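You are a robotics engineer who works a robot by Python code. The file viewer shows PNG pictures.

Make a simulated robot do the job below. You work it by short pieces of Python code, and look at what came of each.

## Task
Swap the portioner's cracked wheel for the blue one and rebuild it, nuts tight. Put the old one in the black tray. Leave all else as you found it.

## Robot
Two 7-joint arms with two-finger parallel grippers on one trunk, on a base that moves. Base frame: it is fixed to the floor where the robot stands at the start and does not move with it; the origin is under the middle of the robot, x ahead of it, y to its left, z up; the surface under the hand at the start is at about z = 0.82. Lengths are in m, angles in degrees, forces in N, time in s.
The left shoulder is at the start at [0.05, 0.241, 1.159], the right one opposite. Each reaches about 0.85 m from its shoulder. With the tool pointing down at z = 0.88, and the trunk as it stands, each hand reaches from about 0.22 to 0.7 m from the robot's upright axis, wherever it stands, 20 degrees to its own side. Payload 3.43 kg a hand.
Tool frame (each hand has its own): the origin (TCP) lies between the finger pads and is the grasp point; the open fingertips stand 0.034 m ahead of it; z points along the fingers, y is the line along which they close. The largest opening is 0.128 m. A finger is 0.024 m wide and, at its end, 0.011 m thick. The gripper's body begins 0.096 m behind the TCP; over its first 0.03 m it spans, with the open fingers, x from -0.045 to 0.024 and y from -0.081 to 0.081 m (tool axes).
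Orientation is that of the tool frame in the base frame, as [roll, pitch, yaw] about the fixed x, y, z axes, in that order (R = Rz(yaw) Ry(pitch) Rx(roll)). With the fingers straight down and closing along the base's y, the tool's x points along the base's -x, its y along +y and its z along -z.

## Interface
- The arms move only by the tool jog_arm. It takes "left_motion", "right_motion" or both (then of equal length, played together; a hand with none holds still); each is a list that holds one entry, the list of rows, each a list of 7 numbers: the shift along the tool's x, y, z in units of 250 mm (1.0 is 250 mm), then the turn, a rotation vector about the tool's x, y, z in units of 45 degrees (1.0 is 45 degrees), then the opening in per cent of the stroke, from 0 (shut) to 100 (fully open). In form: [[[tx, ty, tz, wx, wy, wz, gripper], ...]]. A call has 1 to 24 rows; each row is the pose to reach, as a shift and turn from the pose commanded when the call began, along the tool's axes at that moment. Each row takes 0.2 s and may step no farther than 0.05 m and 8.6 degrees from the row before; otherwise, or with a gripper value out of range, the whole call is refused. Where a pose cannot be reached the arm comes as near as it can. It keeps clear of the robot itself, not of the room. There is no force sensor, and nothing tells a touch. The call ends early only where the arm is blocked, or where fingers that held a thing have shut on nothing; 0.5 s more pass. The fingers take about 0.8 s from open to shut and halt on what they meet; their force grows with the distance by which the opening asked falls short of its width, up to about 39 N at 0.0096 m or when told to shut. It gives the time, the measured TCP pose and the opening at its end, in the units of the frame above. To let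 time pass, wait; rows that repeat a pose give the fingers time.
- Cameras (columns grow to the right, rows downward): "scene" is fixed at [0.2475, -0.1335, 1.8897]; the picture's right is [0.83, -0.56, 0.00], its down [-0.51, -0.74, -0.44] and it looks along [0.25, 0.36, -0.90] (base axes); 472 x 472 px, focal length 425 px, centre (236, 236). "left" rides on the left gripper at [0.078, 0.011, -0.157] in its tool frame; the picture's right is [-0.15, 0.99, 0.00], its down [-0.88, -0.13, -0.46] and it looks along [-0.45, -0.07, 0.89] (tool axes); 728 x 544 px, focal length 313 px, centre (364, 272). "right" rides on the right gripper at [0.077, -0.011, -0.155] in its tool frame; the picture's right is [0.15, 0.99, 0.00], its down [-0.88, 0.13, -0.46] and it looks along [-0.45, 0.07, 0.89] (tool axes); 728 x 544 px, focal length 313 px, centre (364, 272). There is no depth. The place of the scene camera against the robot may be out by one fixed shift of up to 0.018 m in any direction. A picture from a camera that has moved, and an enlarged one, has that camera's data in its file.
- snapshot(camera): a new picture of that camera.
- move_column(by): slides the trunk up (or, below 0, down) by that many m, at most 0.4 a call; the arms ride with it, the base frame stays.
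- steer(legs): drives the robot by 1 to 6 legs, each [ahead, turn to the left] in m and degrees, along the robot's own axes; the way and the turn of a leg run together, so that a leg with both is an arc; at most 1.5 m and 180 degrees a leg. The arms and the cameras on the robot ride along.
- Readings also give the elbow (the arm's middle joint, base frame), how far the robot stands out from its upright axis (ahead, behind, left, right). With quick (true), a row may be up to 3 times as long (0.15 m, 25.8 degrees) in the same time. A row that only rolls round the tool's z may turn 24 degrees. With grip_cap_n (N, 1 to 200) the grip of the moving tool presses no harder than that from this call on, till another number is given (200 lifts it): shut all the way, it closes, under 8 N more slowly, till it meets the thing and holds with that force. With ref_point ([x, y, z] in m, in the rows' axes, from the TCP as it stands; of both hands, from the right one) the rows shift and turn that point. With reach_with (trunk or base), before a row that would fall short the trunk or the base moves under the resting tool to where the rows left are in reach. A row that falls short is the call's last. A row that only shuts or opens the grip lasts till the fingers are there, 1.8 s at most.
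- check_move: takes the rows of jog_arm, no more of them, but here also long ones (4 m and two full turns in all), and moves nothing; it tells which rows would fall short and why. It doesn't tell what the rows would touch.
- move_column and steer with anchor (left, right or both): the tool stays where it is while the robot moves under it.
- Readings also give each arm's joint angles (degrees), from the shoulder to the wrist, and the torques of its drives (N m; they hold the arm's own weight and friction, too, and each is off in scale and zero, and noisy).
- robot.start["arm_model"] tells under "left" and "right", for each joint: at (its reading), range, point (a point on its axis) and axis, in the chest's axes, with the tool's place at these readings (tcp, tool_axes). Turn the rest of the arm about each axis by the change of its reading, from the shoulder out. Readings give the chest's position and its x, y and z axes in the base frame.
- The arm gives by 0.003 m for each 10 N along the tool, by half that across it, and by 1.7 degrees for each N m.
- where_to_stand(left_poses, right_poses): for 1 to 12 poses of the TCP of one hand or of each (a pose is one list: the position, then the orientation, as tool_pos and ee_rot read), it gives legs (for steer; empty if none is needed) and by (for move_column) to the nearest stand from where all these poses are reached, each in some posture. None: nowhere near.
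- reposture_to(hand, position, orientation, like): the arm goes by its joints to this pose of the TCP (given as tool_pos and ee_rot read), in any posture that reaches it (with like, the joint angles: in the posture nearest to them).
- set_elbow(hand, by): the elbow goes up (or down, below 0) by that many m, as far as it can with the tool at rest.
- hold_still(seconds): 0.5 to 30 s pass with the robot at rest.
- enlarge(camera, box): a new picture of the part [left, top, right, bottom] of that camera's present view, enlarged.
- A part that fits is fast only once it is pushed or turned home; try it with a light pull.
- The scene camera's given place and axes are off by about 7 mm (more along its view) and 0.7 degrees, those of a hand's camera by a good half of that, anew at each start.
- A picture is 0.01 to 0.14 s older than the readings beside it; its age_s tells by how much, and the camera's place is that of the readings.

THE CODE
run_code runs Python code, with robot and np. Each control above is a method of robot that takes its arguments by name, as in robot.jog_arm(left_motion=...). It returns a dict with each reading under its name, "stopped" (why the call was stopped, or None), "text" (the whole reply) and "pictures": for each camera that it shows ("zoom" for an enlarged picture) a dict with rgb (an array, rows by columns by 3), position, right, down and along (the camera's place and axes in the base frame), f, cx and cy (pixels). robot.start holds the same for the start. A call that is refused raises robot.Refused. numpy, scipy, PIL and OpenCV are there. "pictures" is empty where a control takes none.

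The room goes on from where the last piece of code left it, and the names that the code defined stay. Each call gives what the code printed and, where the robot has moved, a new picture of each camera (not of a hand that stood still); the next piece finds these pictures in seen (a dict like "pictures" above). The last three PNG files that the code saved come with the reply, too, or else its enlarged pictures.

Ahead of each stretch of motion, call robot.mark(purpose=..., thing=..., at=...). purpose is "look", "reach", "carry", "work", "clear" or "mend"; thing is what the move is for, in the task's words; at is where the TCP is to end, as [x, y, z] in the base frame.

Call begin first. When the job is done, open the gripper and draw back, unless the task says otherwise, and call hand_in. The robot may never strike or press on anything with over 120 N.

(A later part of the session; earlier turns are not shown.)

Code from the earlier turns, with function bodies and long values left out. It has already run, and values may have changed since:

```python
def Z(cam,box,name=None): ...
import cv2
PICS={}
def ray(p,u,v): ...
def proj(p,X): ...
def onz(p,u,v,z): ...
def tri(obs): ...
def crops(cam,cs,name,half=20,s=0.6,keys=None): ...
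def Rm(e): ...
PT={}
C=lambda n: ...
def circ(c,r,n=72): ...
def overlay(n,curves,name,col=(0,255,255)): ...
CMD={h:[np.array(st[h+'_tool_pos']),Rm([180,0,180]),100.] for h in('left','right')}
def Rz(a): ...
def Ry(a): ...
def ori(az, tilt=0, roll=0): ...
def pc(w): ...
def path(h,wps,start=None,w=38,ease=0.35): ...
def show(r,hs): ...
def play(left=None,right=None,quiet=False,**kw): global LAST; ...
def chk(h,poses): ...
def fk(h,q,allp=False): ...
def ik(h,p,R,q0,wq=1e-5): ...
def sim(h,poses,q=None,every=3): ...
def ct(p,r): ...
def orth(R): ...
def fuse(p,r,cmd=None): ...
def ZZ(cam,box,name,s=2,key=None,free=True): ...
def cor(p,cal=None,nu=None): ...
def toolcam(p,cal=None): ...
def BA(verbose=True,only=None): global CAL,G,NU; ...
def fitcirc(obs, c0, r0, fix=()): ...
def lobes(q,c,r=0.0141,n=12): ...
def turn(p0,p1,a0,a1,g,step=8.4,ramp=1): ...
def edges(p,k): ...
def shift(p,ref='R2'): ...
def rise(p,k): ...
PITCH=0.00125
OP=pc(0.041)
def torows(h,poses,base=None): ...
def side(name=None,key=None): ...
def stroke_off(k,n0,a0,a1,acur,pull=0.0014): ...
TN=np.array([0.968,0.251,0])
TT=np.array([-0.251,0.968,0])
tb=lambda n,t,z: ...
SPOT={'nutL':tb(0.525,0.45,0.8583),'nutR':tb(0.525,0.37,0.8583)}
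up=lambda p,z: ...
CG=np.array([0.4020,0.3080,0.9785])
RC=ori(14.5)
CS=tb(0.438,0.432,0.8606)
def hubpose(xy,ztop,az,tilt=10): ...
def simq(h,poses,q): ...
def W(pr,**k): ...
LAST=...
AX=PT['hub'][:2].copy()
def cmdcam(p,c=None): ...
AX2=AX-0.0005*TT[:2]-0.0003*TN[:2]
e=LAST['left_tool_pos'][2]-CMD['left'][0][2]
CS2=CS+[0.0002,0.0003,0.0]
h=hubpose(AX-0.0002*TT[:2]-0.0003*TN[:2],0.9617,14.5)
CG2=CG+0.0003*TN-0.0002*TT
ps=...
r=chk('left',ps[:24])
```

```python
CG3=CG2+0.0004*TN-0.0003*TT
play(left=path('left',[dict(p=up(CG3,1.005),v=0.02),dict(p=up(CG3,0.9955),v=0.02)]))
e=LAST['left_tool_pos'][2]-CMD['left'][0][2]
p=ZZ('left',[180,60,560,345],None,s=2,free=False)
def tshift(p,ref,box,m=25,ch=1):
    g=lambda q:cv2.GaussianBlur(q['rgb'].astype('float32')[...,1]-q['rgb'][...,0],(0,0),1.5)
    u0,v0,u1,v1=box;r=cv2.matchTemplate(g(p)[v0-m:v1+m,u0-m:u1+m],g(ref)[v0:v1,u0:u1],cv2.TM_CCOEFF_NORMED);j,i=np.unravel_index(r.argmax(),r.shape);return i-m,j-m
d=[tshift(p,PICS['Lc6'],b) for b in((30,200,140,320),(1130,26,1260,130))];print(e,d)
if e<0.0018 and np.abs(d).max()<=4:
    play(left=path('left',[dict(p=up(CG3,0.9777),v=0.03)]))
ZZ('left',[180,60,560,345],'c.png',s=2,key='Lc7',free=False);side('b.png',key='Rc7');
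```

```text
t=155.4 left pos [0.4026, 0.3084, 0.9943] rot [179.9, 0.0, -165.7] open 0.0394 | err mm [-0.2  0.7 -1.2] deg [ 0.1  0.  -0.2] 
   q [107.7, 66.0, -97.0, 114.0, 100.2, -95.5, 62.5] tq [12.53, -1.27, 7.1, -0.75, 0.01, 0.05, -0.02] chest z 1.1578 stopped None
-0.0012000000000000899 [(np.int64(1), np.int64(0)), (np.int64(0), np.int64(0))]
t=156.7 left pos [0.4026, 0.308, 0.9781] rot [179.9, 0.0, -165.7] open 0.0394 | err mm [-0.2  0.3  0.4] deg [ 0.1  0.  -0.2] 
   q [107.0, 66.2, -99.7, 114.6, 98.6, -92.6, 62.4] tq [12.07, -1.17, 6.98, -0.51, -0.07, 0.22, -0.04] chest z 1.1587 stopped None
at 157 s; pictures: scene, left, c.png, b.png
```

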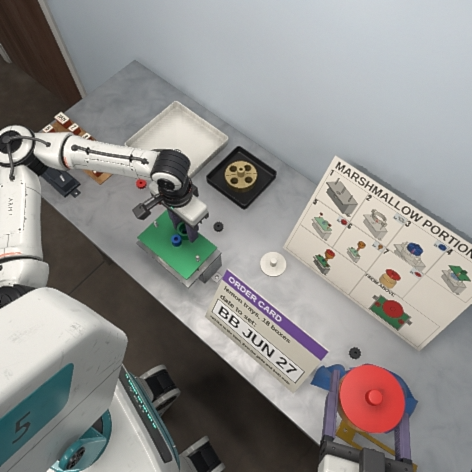

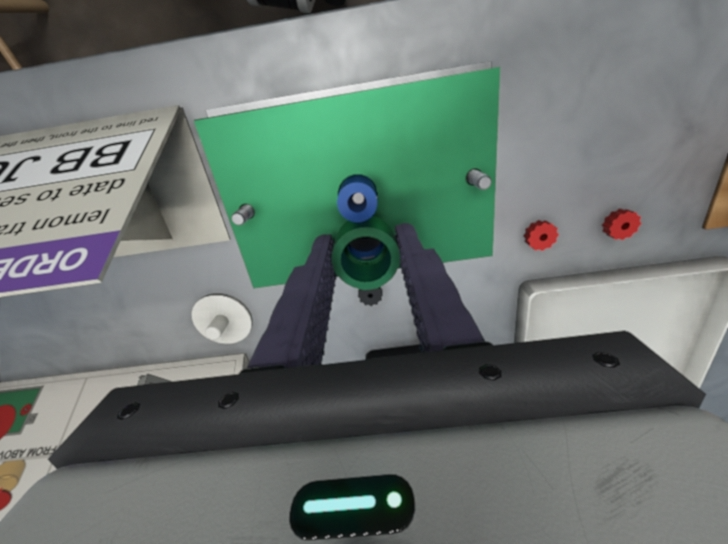

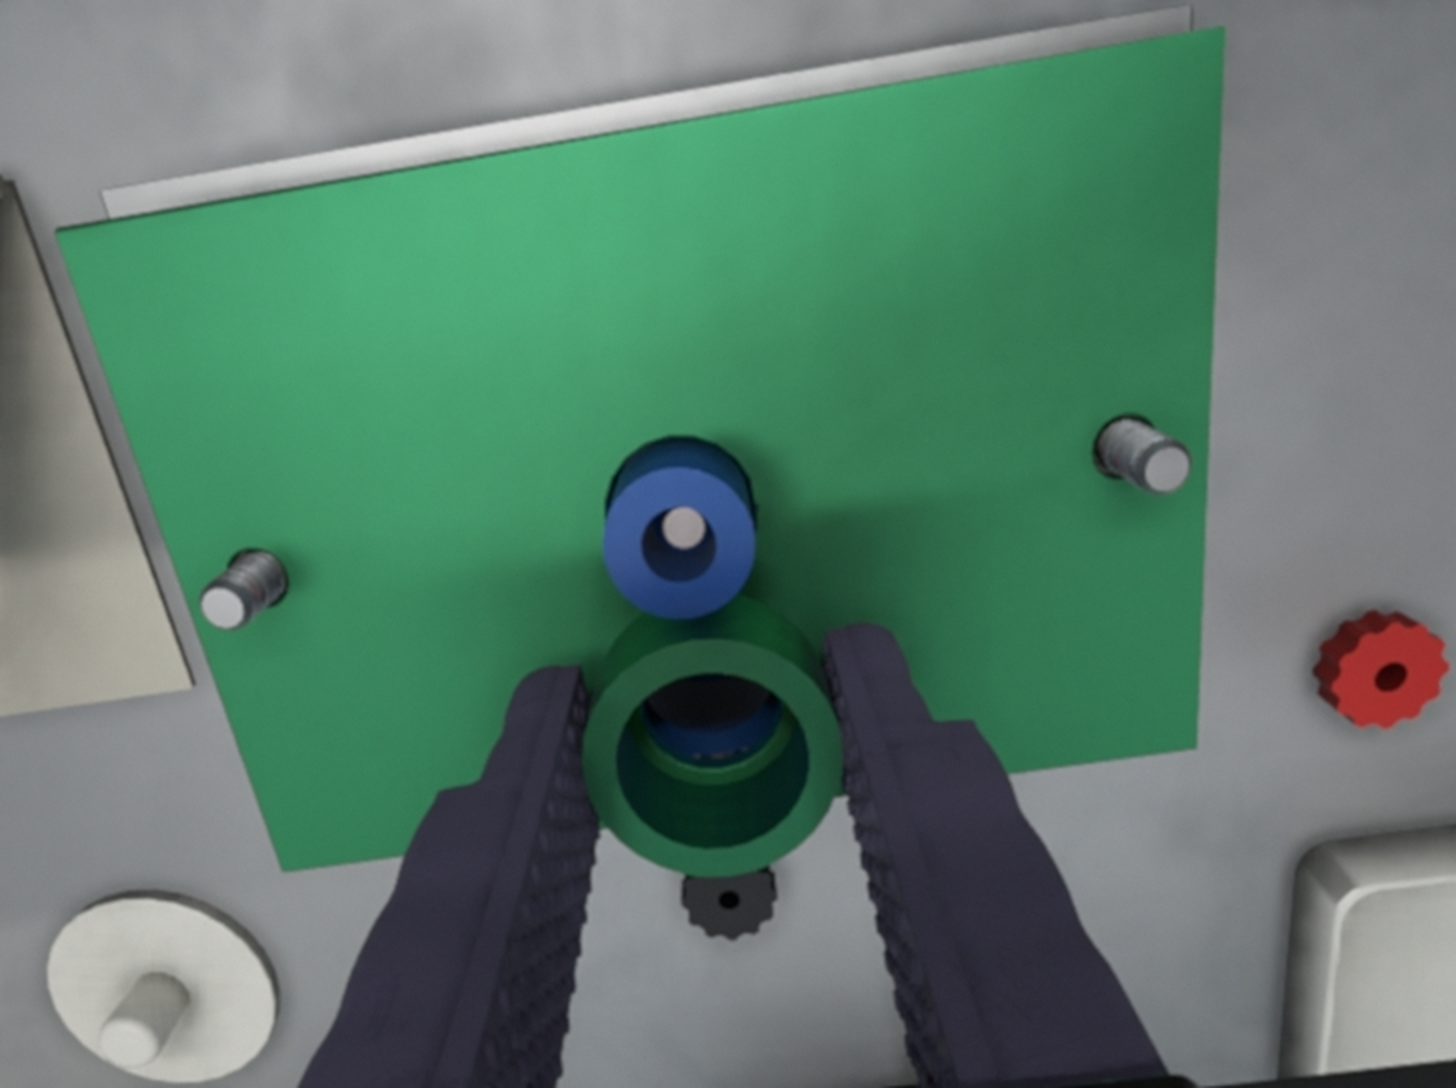

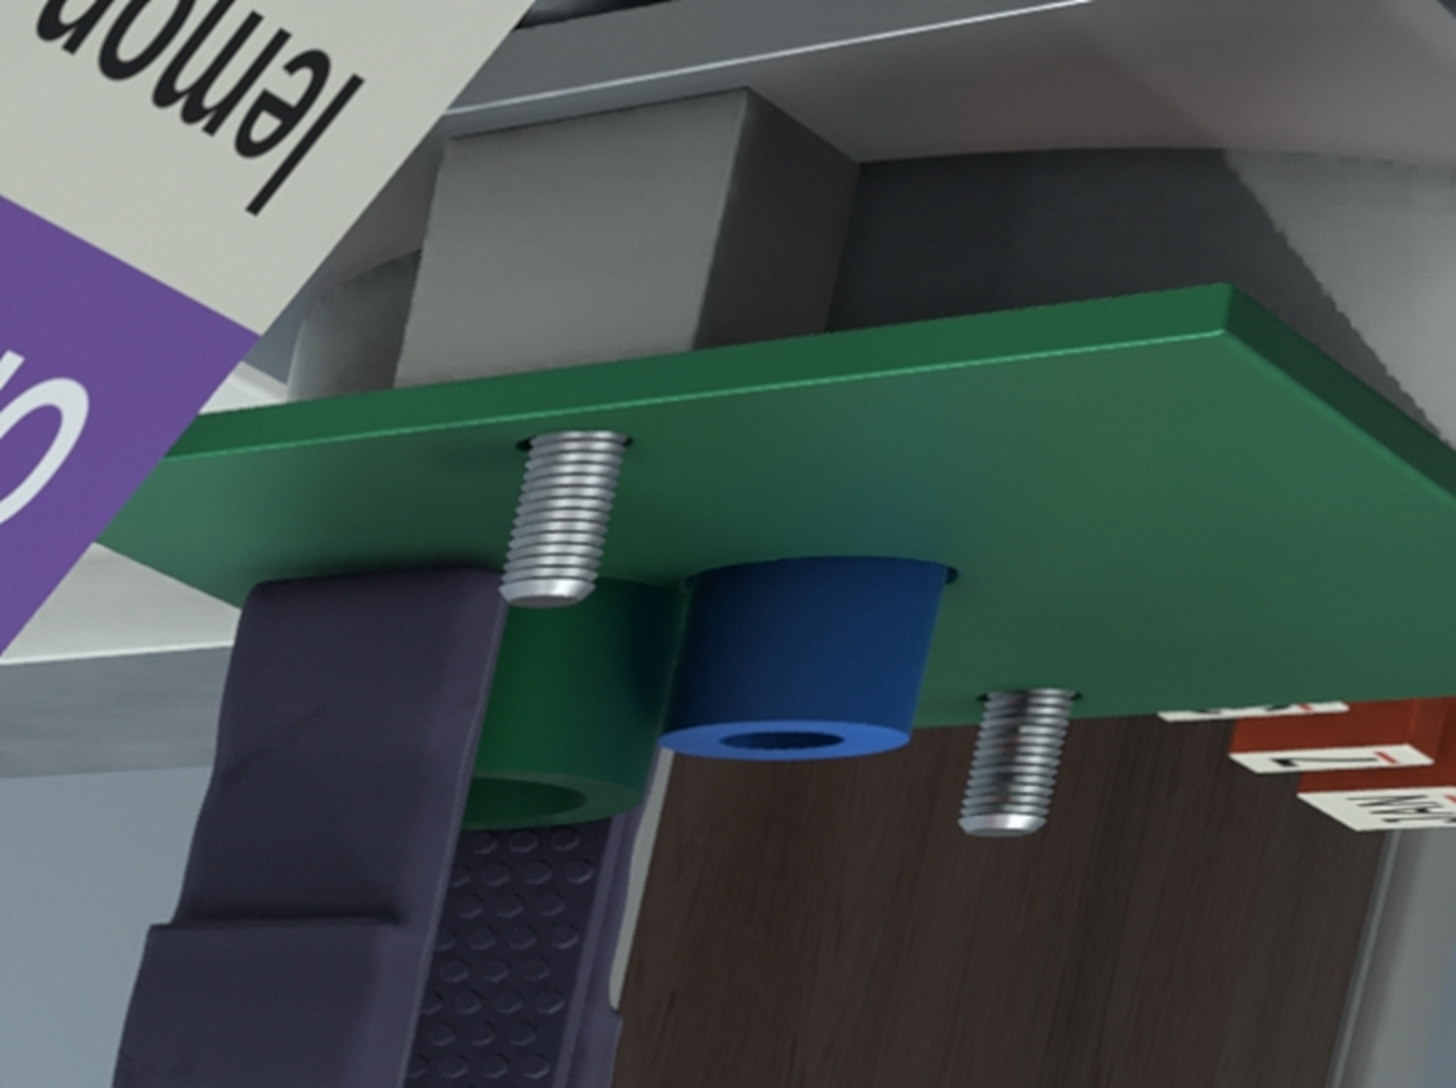

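```python
c=CMD['left'];s=SPOT['nutR']+[0,0.0002,-0.0002]
rel=up(CG3-0.0002*TN+0.0001*TT,0.9782)
ps=path('left',[dict(p=up(CG3,1.005),v=0.1),dict(p=up(CG3,1.025),R=ori(18),b=0.018),dict(p=up(CG3*0.1+s*0.9,1.015),R=ori(48),g=pc(0.046),b=0.05),dict(p=up(s,0.89),R=ori(63.3),b=0.01),dict(p=s,v=0.07)],start=[rel,RC,pc(0.054)])
r=chk('left',ps[:24]);assert 'every row' in r['text']
robot.mark(purpose='clear',thing='green cover',at=list(map(float,rel)))
play(left=[(rel,RC,0),(rel,RC,pc(0.054))])
robot.mark(purpose='reach',thing='right nut',at=list(map(float,s)))
play(left=ps)
ZZ('left',[290,190,450,310],'a.png',s=1);side('b.png',key='Rcov');
```

```text
every row is in reach
t=157.6 left pos [0.4017, 0.308, 0.9786] rot [179.9, 0.0, -165.7] open 0.0545 | err mm [-0.9  0.3  0.4] deg [ 0.1  0.  -0.2] 
   q [107.0, 66.4, -99.6, 114.7, 98.6, -92.7, 62.4] tq [11.85, -1.21, 6.45, -0.54, 0.0, 0.03, -0.02] chest z 1.1587 stopped None
t=160.6 left pos [0.4165, 0.4896, 0.8571] rot [-179.8, -0.2, -116.7] open 0.0472 | err mm [ 1.2 -0.5 -1. ] deg [-0.3 -0.1  0. ] 
   q [95.7, 79.4, -108.5, 93.6, 90.5, -76.9, 77.2] tq [9.87, -1.09, 6.67, -0.18, 0.01, 0.09, 0.05] chest z 1.1594 stopped None
at 161 s; pictures: scene, left, a.png, b.png
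```

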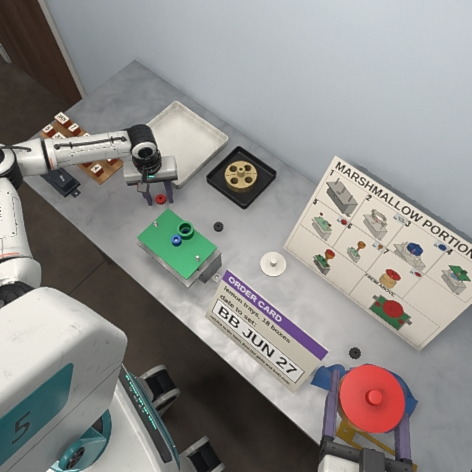

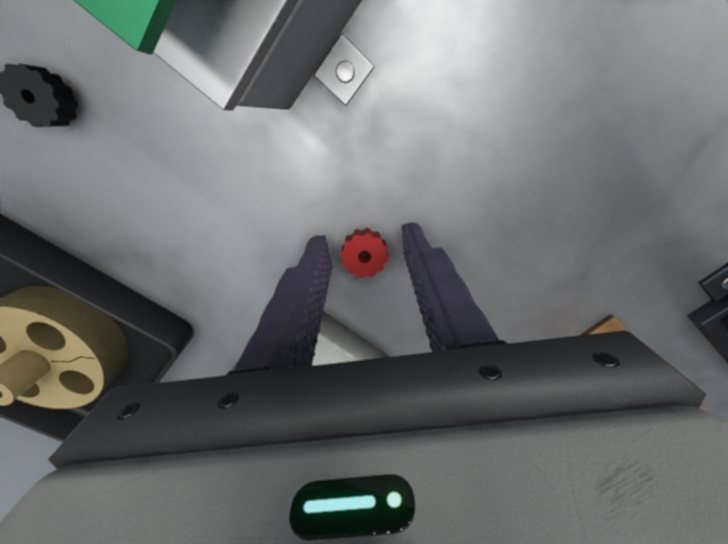

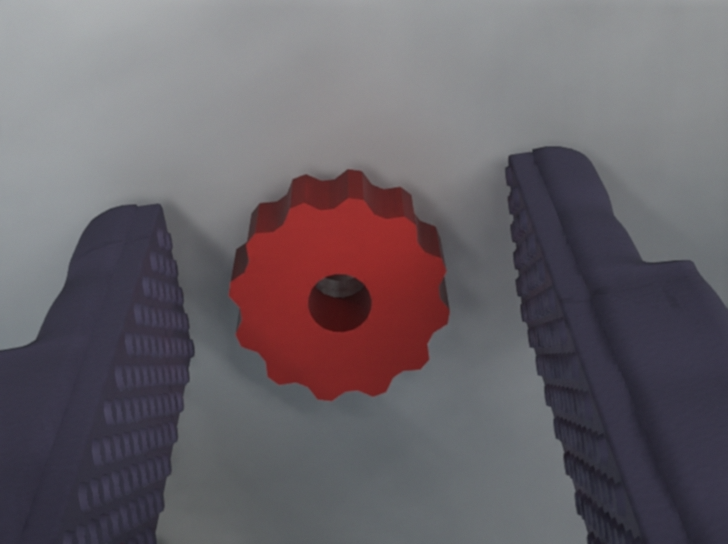

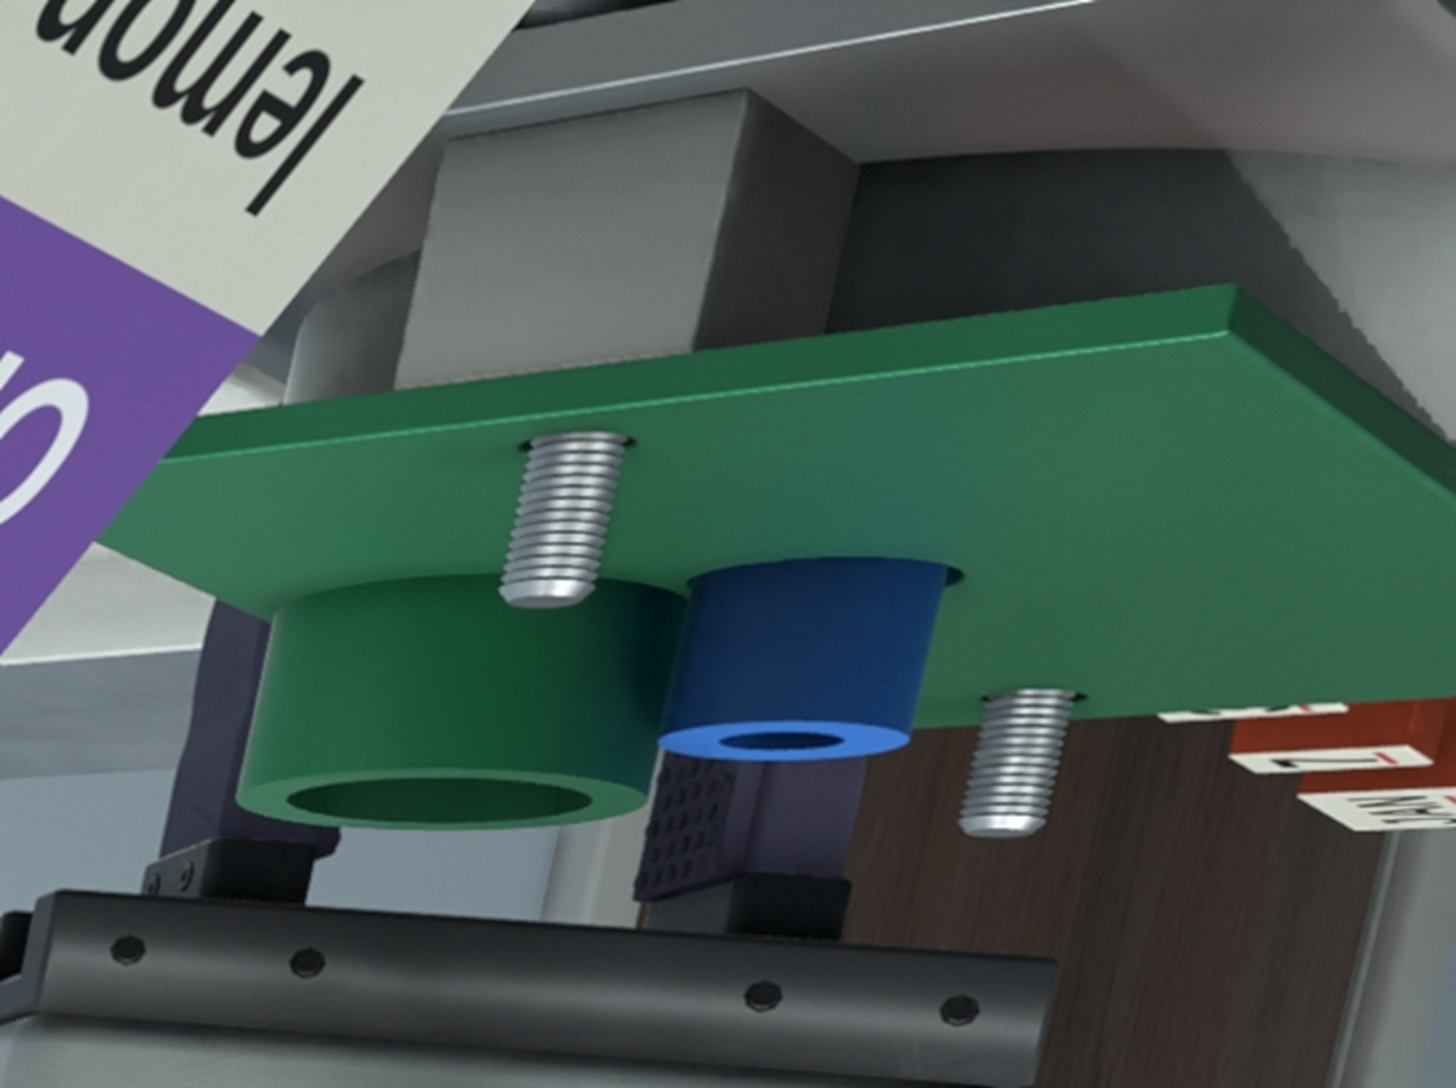

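```python
def nutoff(u,v,ref=(346.3,296.8)):
    q=cmdcam(PICS['LputR']);z=CMD['left'][0][2]-0.020
    return onz(q,u,v,z)-onz(q,*ref,z)
d=nutoff(340,302.7);print(d)
g=s+d+[0,0,0.0002];R=ori(63.3)
nR=np.array([0.3876,0.2320,0.981])
ps=path('left',[dict(p=up(g,0.88),v=0.1),dict(p=up(g*0.92+nR*0.08,1.032),R=ori(78),b=0.045),dict(p=up(nR,1.03),R=ori(100),b=0.018),dict(p=up(nR,1.001),v=0.06)],start=[g,R,0])
r=chk('left',ps[:19]+[(up(nR,0.986),ori(a),0) for a in(100,0,-100,-200,-230)]);assert 'every row' in r['text']
robot.mark(purpose='carry',thing='right nut',at=list(map(float,up(nR,0.986))))
play(left=[(g,R,pc(0.04)),(g,R,0)])
assert 0.025<LAST['left_opening']<0.031
play(left=ps)
ZZ('left',[290,190,450,310],'a.png',s=2,key='LnR1');side('b.png');
```

```text
[0.0012 0.0002 0.    ]
every row is in reach
t=161.6 left pos [0.4165, 0.4897, 0.8575] rot [-179.9, -0.2, -116.7] open 0.0268 | err mm [-0.  -0.7 -0.8] deg [-0.2  0.   0. ] 
   q [95.6, 79.1, -108.4, 93.3, 90.6, -77.0, 77.1] tq [10.35, -1.04, 6.68, 0.05, 0.02, 0.03, 0.01] chest z 1.1594 stopped None
t=164.9 left pos [0.3876, 0.232, 1.0002] rot [179.9, 0.0, -80.2] open 0.0268 | err mm [ 0.   0.  -0.8] deg [-0.   0.1 -0.2] 
   q [110.5, 55.9, -98.7, 118.2, 104.1, -92.1, 161.5] tq [12.48, -1.56, 6.21, -1.71, -0.03, 0.12, -0.04] chest z 1.1586 stopped None
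at 165 s; pictures: scene, left, a.png, b.png
```

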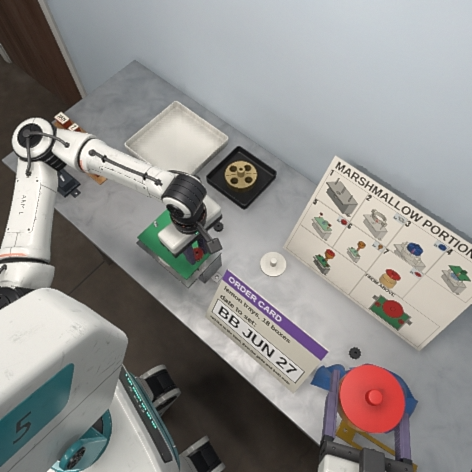

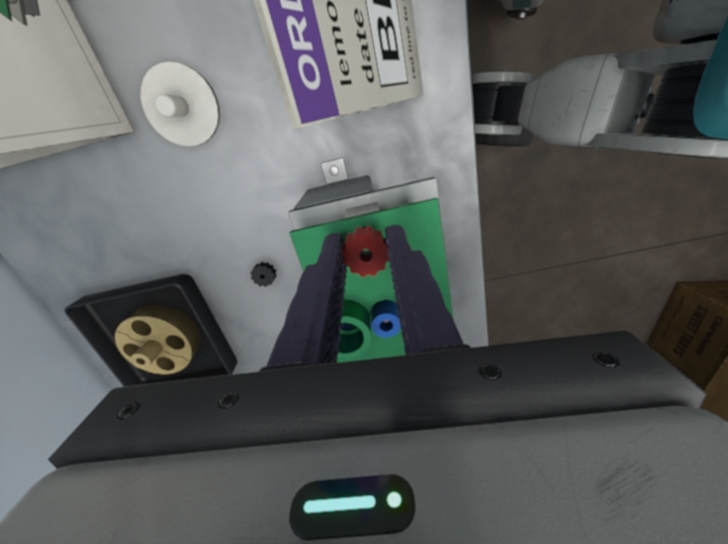

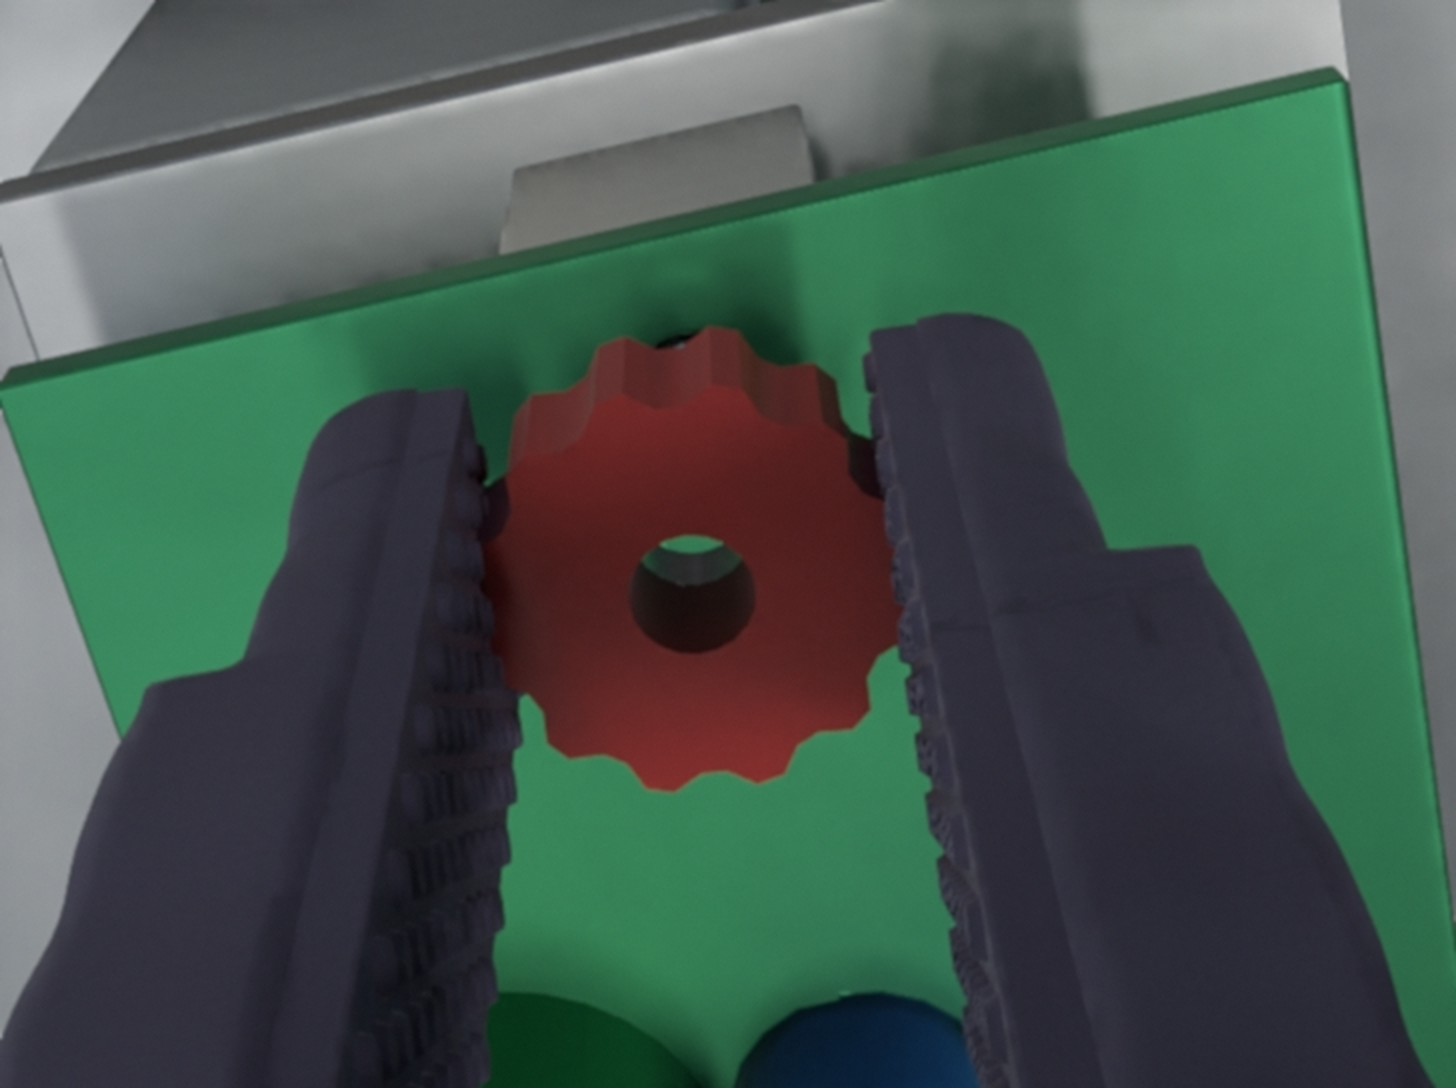

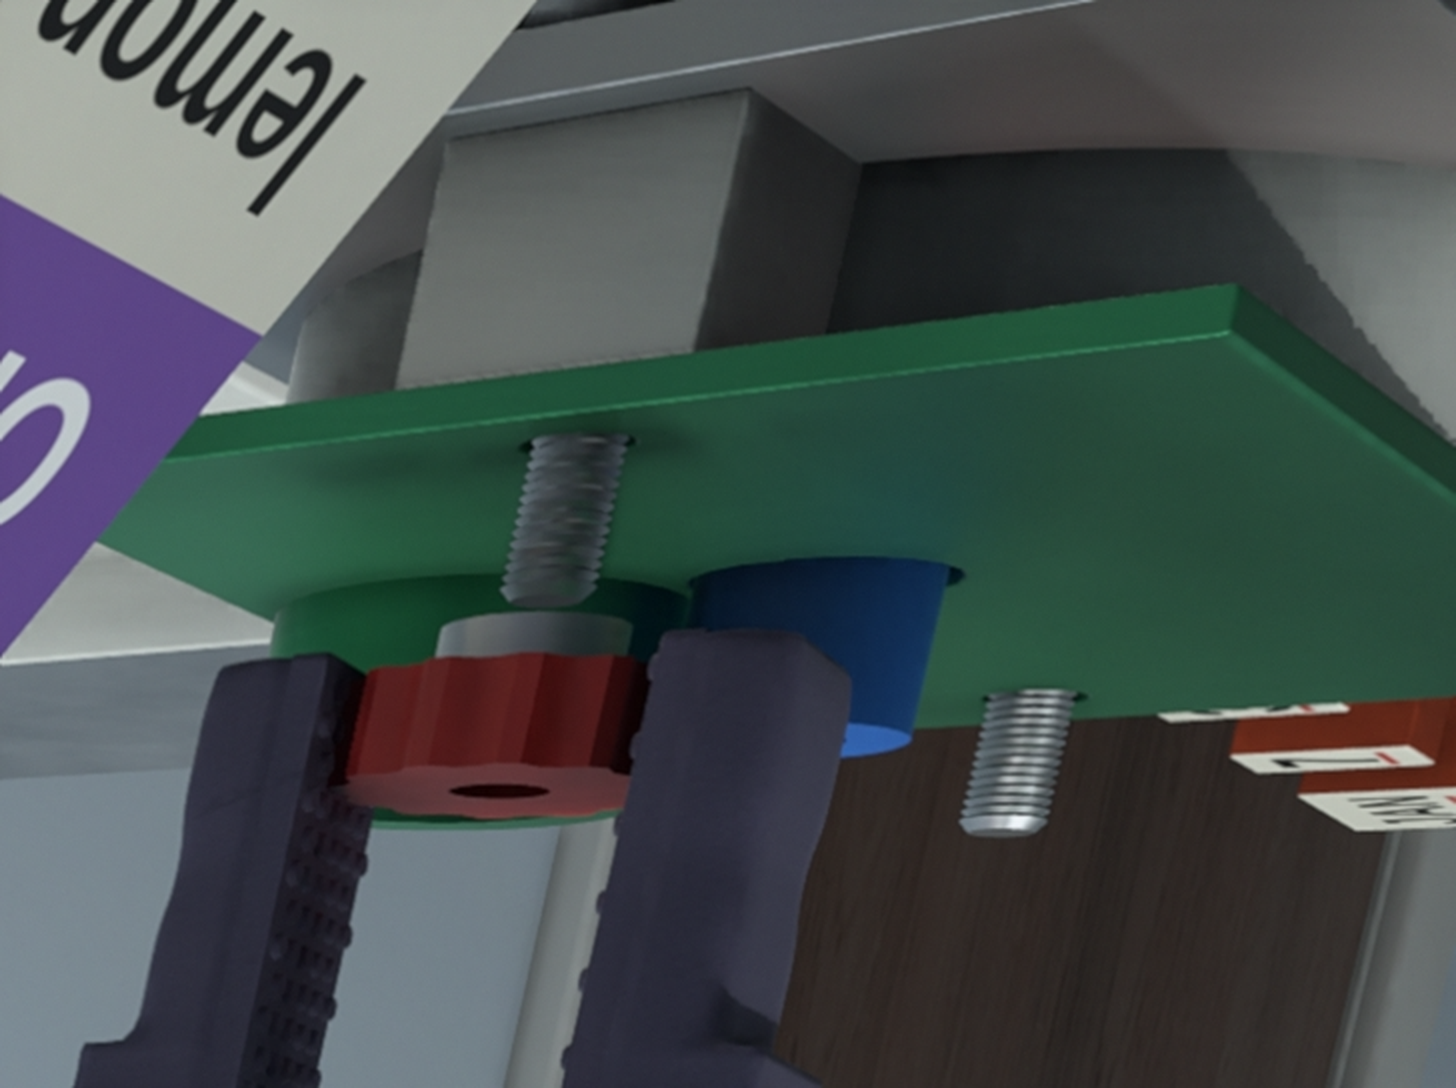

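```python
p=ZZ('left',[270,150,470,300],None,s=2);q=cmdcam(p)
overlay(q,[np.array([PT[k] for k in('pNL','pNR','pFR','pFL','pNL')]),circ(up(PT['nutR'],0.943),0.0047),circ(up(PT['nutR'],0.9807),0.0042)],'a.png')
print(PT['nutR'],onz(cmdcam(PICS['LnR1']),692.5,594,0.9807))
```

```text
[0.3873 0.2318 0.9607] [0.3875 0.2325 0.9807]
at 165 s; pictures: a.png
```

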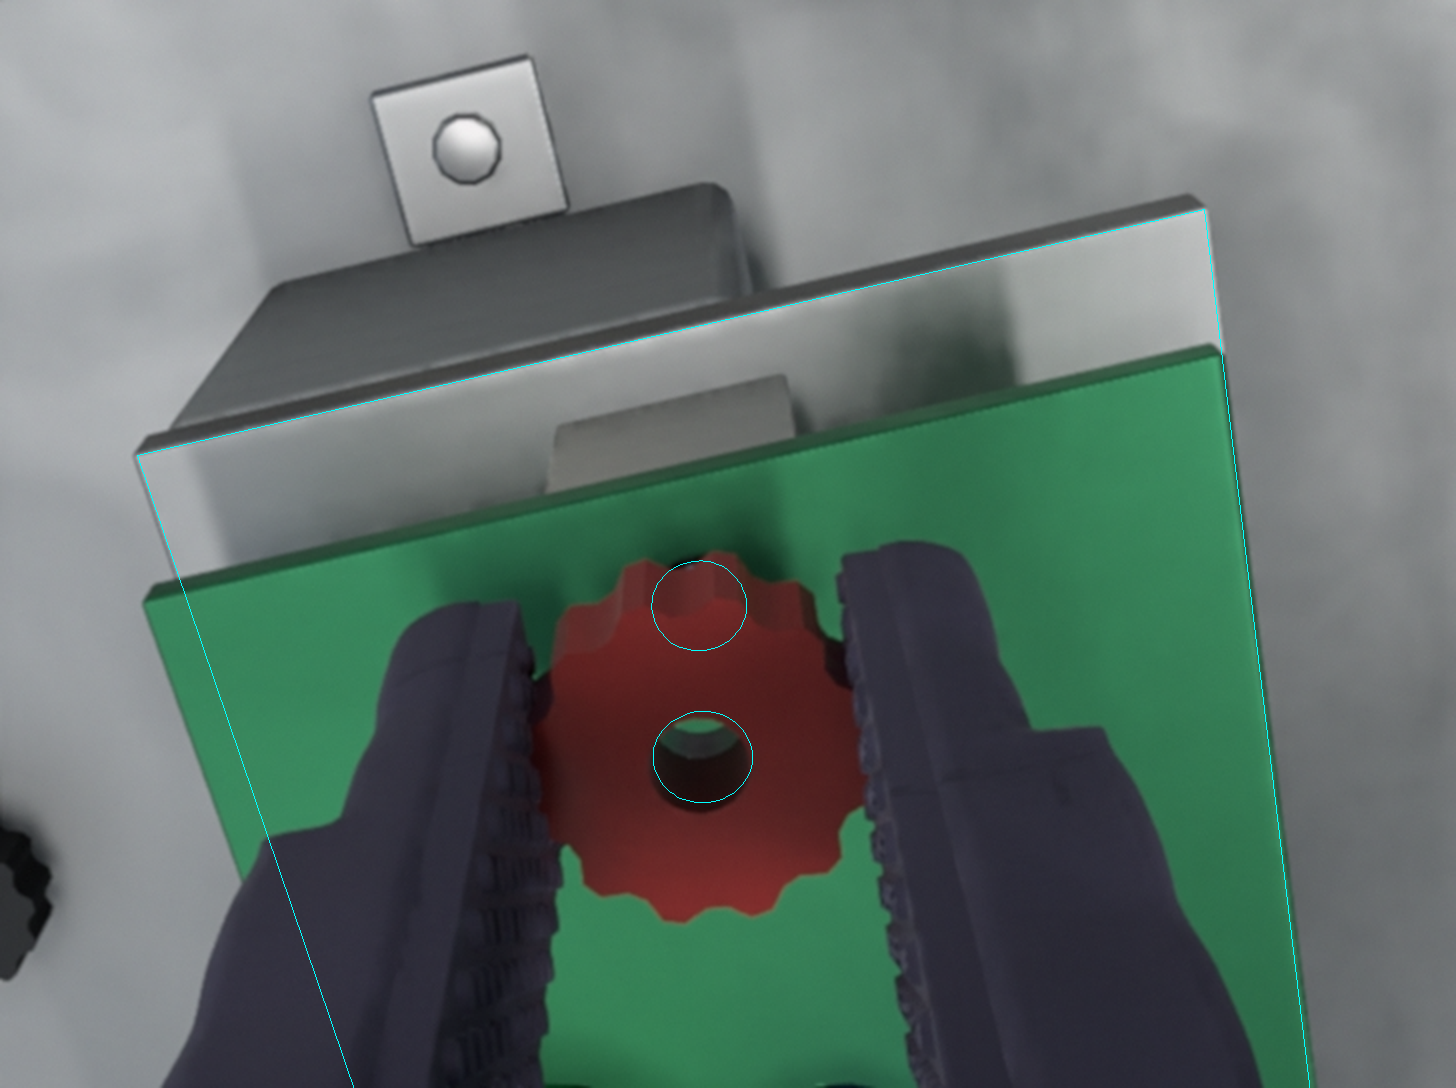

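```python
nR=np.array([0.3873,0.2318,0.981])
t=nR+[0,-0.0003,0]
play(left=path('left',[dict(p=up(t,0.9985),v=0.015),dict(p=up(t,0.9847),v=0.02)]))
ZZ('left',[290,190,450,310],'a.png',s=1);print(rise(side('b.png'),'nutR'))
```

```text
t=166.6 left pos [0.3875, 0.2313, 0.9865] rot [180.0, 0.0, -80.2] open 0.0268 | err mm [ 0.2 -0.2  1.8] deg [ 0.  -0.  -0.2] 
   q [108.7, 56.1, -99.5, 119.0, 102.0, -90.4, 162.0] tq [10.76, -1.27, 5.43, -1.28, 0.0, 0.25, -0.08] chest z 1.1586 stopped None
4.536140905837086
at 167 s; pictures: scene, left, a.png, b.png
```

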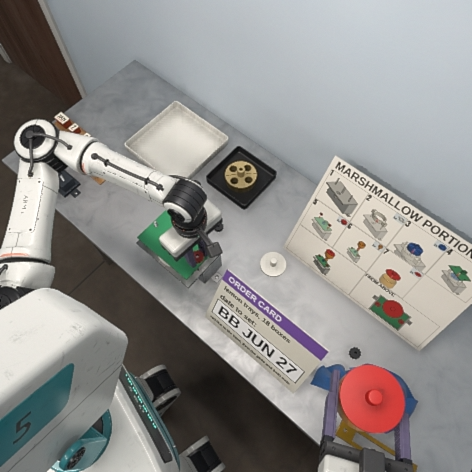

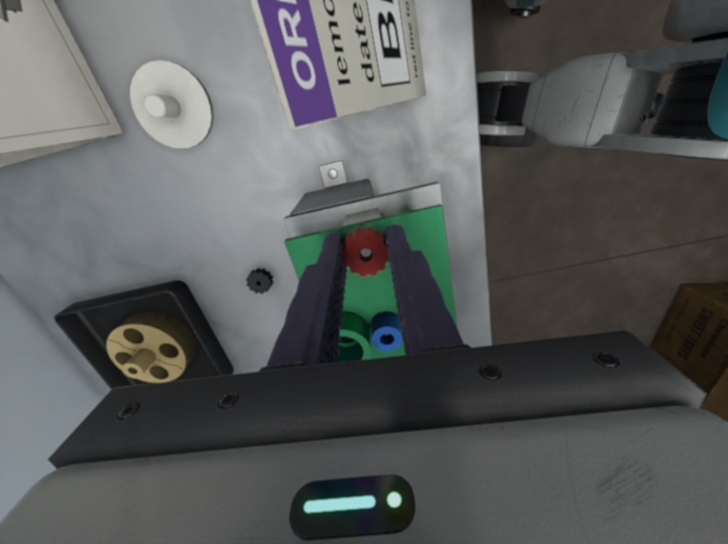

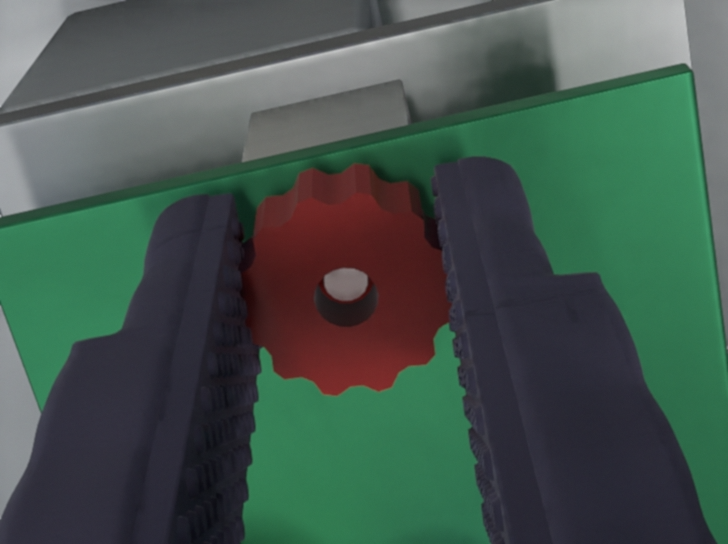

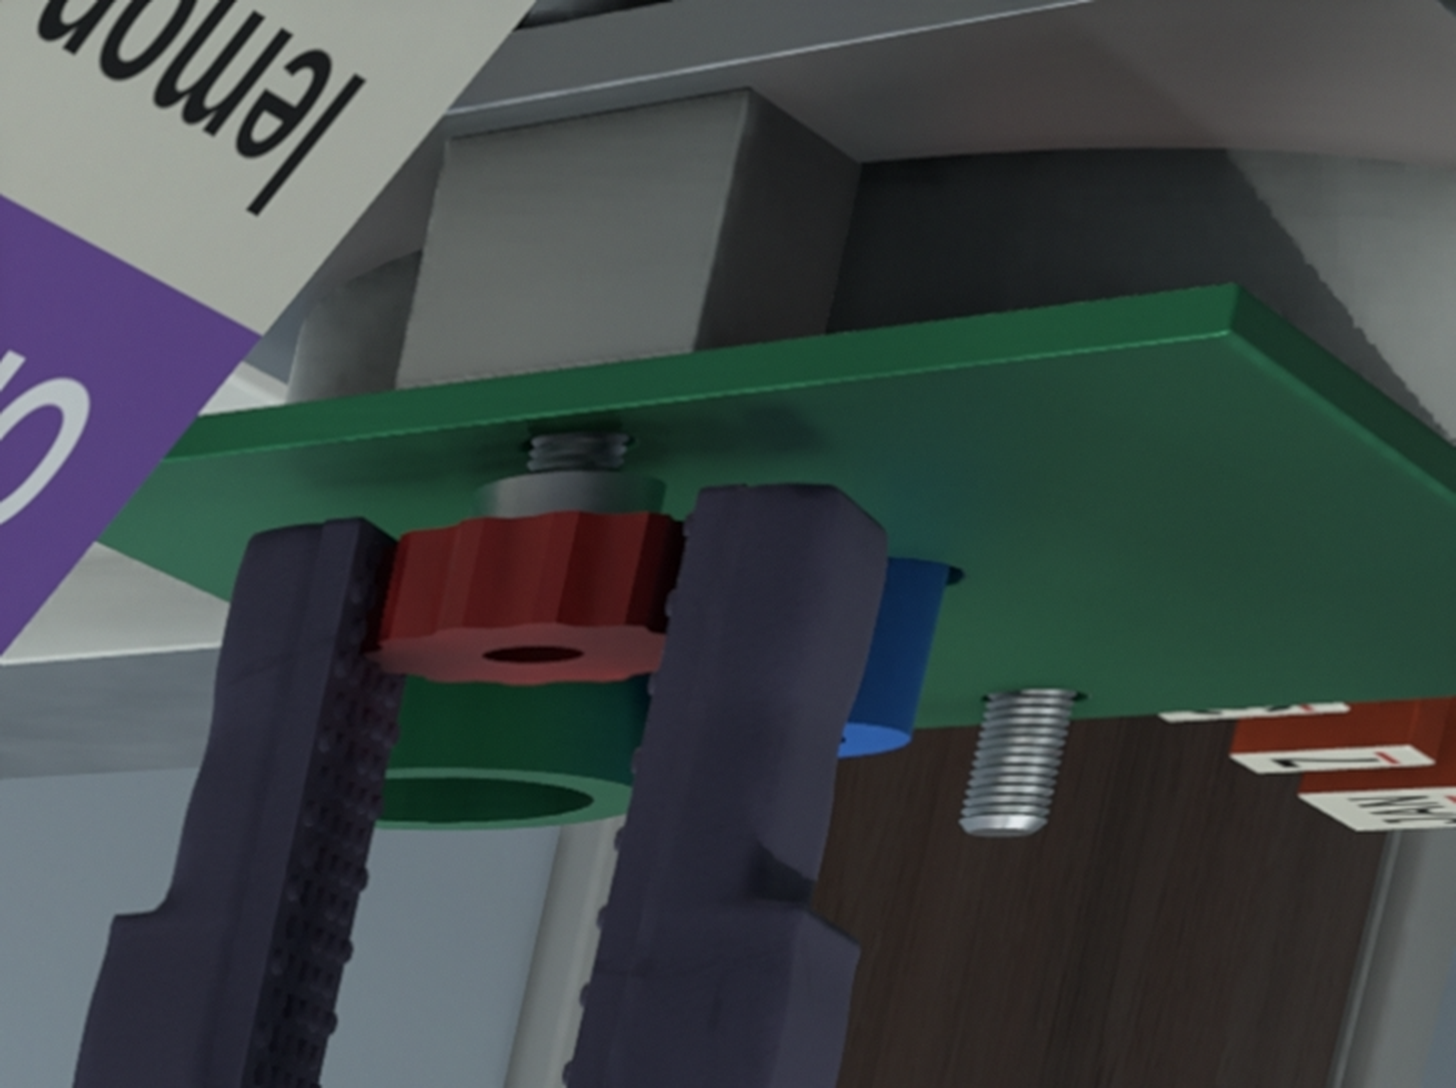

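```python
robot.mark(purpose='work',thing='right nut',at=list(map(float,nR)))
ON={'nutR':330.}
play(left=turn(CMD['left'][0],nR+[0,0,0.005-330/360*PITCH-0.0012],100,-230,0,step=23.9,ramp=2))
ZZ('left',[290,190,450,310],'a.png',s=1);print(rise(side('b.png'),'nutR'))
```

```text
t=170.2 left pos [0.3884, 0.2333, 0.9849] rot [179.8, -0.1, -50.1] open 0.0268 | err mm [1.1 1.5 1.2] deg [-0.2  0.1 -0.1] 
   q [96.7, 56.6, -85.7, 119.1, 98.2, -96.7, -167.0] tq [10.44, -0.38, 5.09, -0.15, 0.36, -0.43, -0.07] chest z 1.1573 stopped None
0.8979068388936297
at 170 s; pictures: scene, left, a.png, b.png
```

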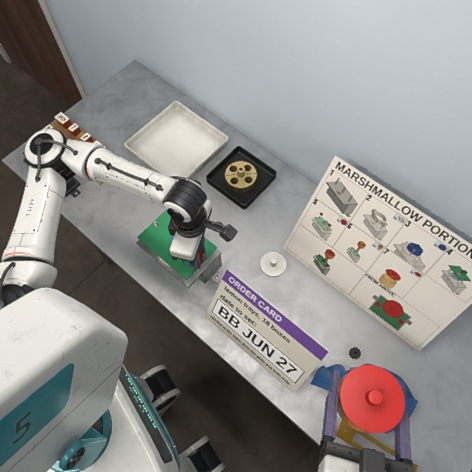

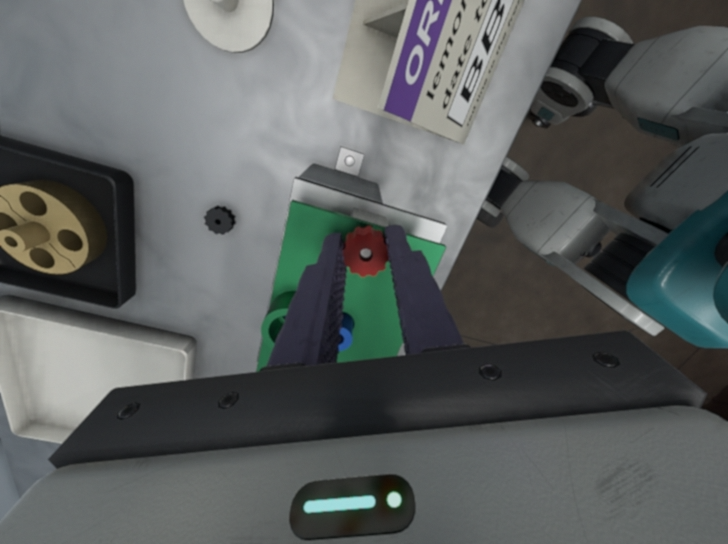

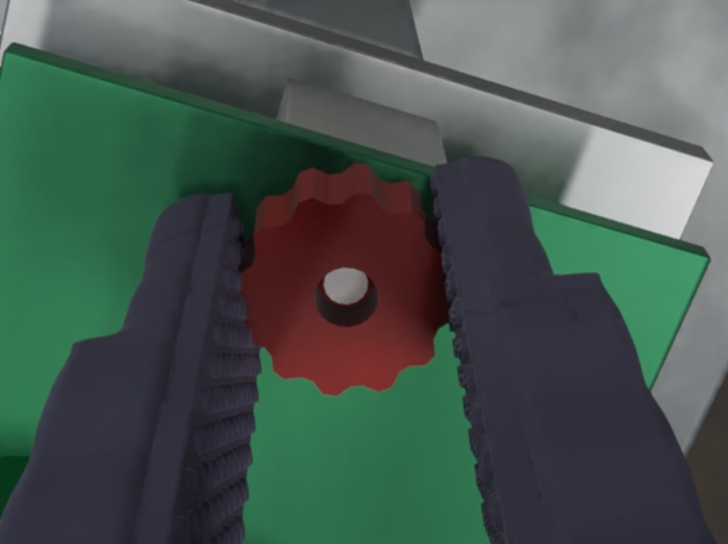

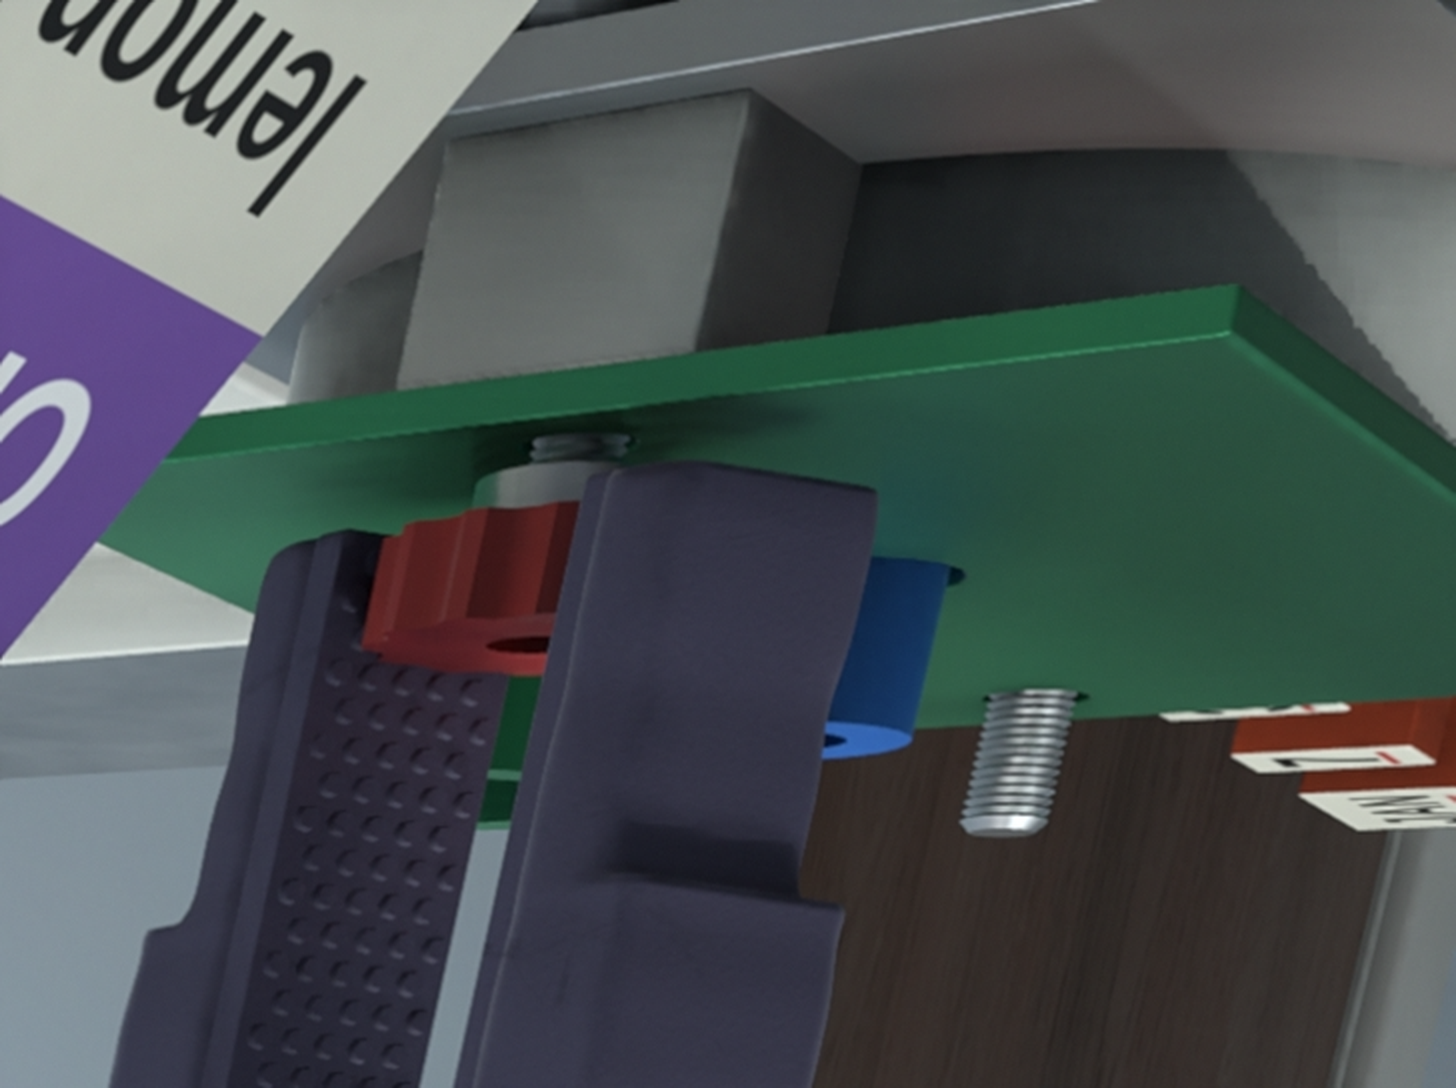

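```python
nR=np.array([0.3875,0.2320,0.981])
def regrip(k,n0,a0,acur):
    z=max(0,0.005-ON[k]/360*PITCH);p=n0+[0,0,z];c=CMD['left']
    play(left=[(c[0],c[1],OP)]+turn(c[0],p,acur,a0,OP,step=23.9)+[(p,ori(a0),0)])
    r=rise(side('b.png'),k);print(k,'turned',ON[k],'expected',round(z*1000,2),'rise',round(r,2));return r-z*1000
def screw(k,n0,a0,a1,step=23.9,push=0.0005):
    ON[k]+=a0-a1;z=max(0,0.005-ON[k]/360*PITCH)
    play(left=turn(CMD['left'][0],n0+[0,0,z-push],a0,a1,0,step=step))
for i in range(3):
    d=regrip('nutR',nR,100,-230)
    if not abs(d+0.3)<0.5: break
    screw('nutR',nR,100,-230)
    if abs(LAST['left_joint torques'][6])>0.3: break
ZZ('left',[290,190,450,310],'a.png',s=1);side('b.png');
```

```text
t=174.7 left pos [0.3881, 0.2334, 0.9852] rot [179.9, 0.3, -80.0] open 0.0286 | err mm [0.6 1.4 0.3] deg [0.3 0.2 0. ] 
   q [109.4, 55.9, -100.5, 119.1, 102.1, -90.0, 162.0] tq [12.3, -1.56, 6.34, -1.81, -0.07, 0.01, -0.01] chest z 1.1579 stopped None
nutR turned 330.0 expected 3.85 rise 3.38
t=178.1 left pos [0.3874, 0.232, 0.9833] rot [-180.0, 0.2, -49.9] open 0.0286 | err mm [-0.1  0.   0.1] deg [0.2 0.1 0.1] 
   q [96.9, 56.3, -86.2, 119.1, 98.1, -96.7, -166.6] tq [11.14, -0.85, 5.67, -0.79, 0.06, -0.03, -0.07] chest z 1.159 stopped None
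t=182.8 left pos [0.3873, 0.2321, 0.9835] rot [179.8, 0.1, -79.9] open 0.029 | err mm [-0.2  0.1 -0.2] deg [0.1 0.2 0.1] 
   q [107.9, 56.2, -99.0, 119.1, 101.6, -90.6, 162.3] tq [12.82, -0.87, 6.06, -0.48, 0.13, 0.1, -0.01] chest z 1.1587 stopped None
nutR turned 660.0 expected 2.71 rise 2.39
t=186.2 left pos [0.3873, 0.2308, 0.9813] rot [179.9, 0.1, -50.1] open 0.029 | err mm [-0.2 -1.2 -0.8] deg [ 0.   0.1 -0.1] 
   q [97.1, 56.5, -86.5, 119.1, 98.2, -96.4, -167.0] tq [11.23, -0.85, 5.86, -0.4, -0.07, 0.2, -0.05] chest z 1.1589 stopped None
t=190.7 left pos [0.3878, 0.2311, 0.9816] rot [179.9, 0.0, -80.1] open 0.0268 | err mm [ 0.3 -0.9 -1. ] deg [-0.   0.1 -0.1] 
   q [107.3, 56.1, -98.6, 119.1, 101.4, -90.6, 162.2] tq [12.52, -0.99, 6.15, -0.72, 0.06, 0.04, -0.08] chest z 1.1575 stopped None
nutR turned 990.0 expected 1.56 rise 1.26
t=194.1 left pos [0.388, 0.2312, 0.9798] rot [179.7, -0.1, -50.2] open 0.0268 | err mm [ 0.5 -0.8 -1.1] deg [-0.3  0.2 -0.2] 
   q [96.1, 56.6, -85.7, 119.1, 97.8, -96.3, -167.2] tq [12.05, 0.15, 6.09, -0.33, 0.16, -0.54, -0.08] chest z 1.1596 stopped None
at 194 s; pictures: scene, left, a.png, b.png
```

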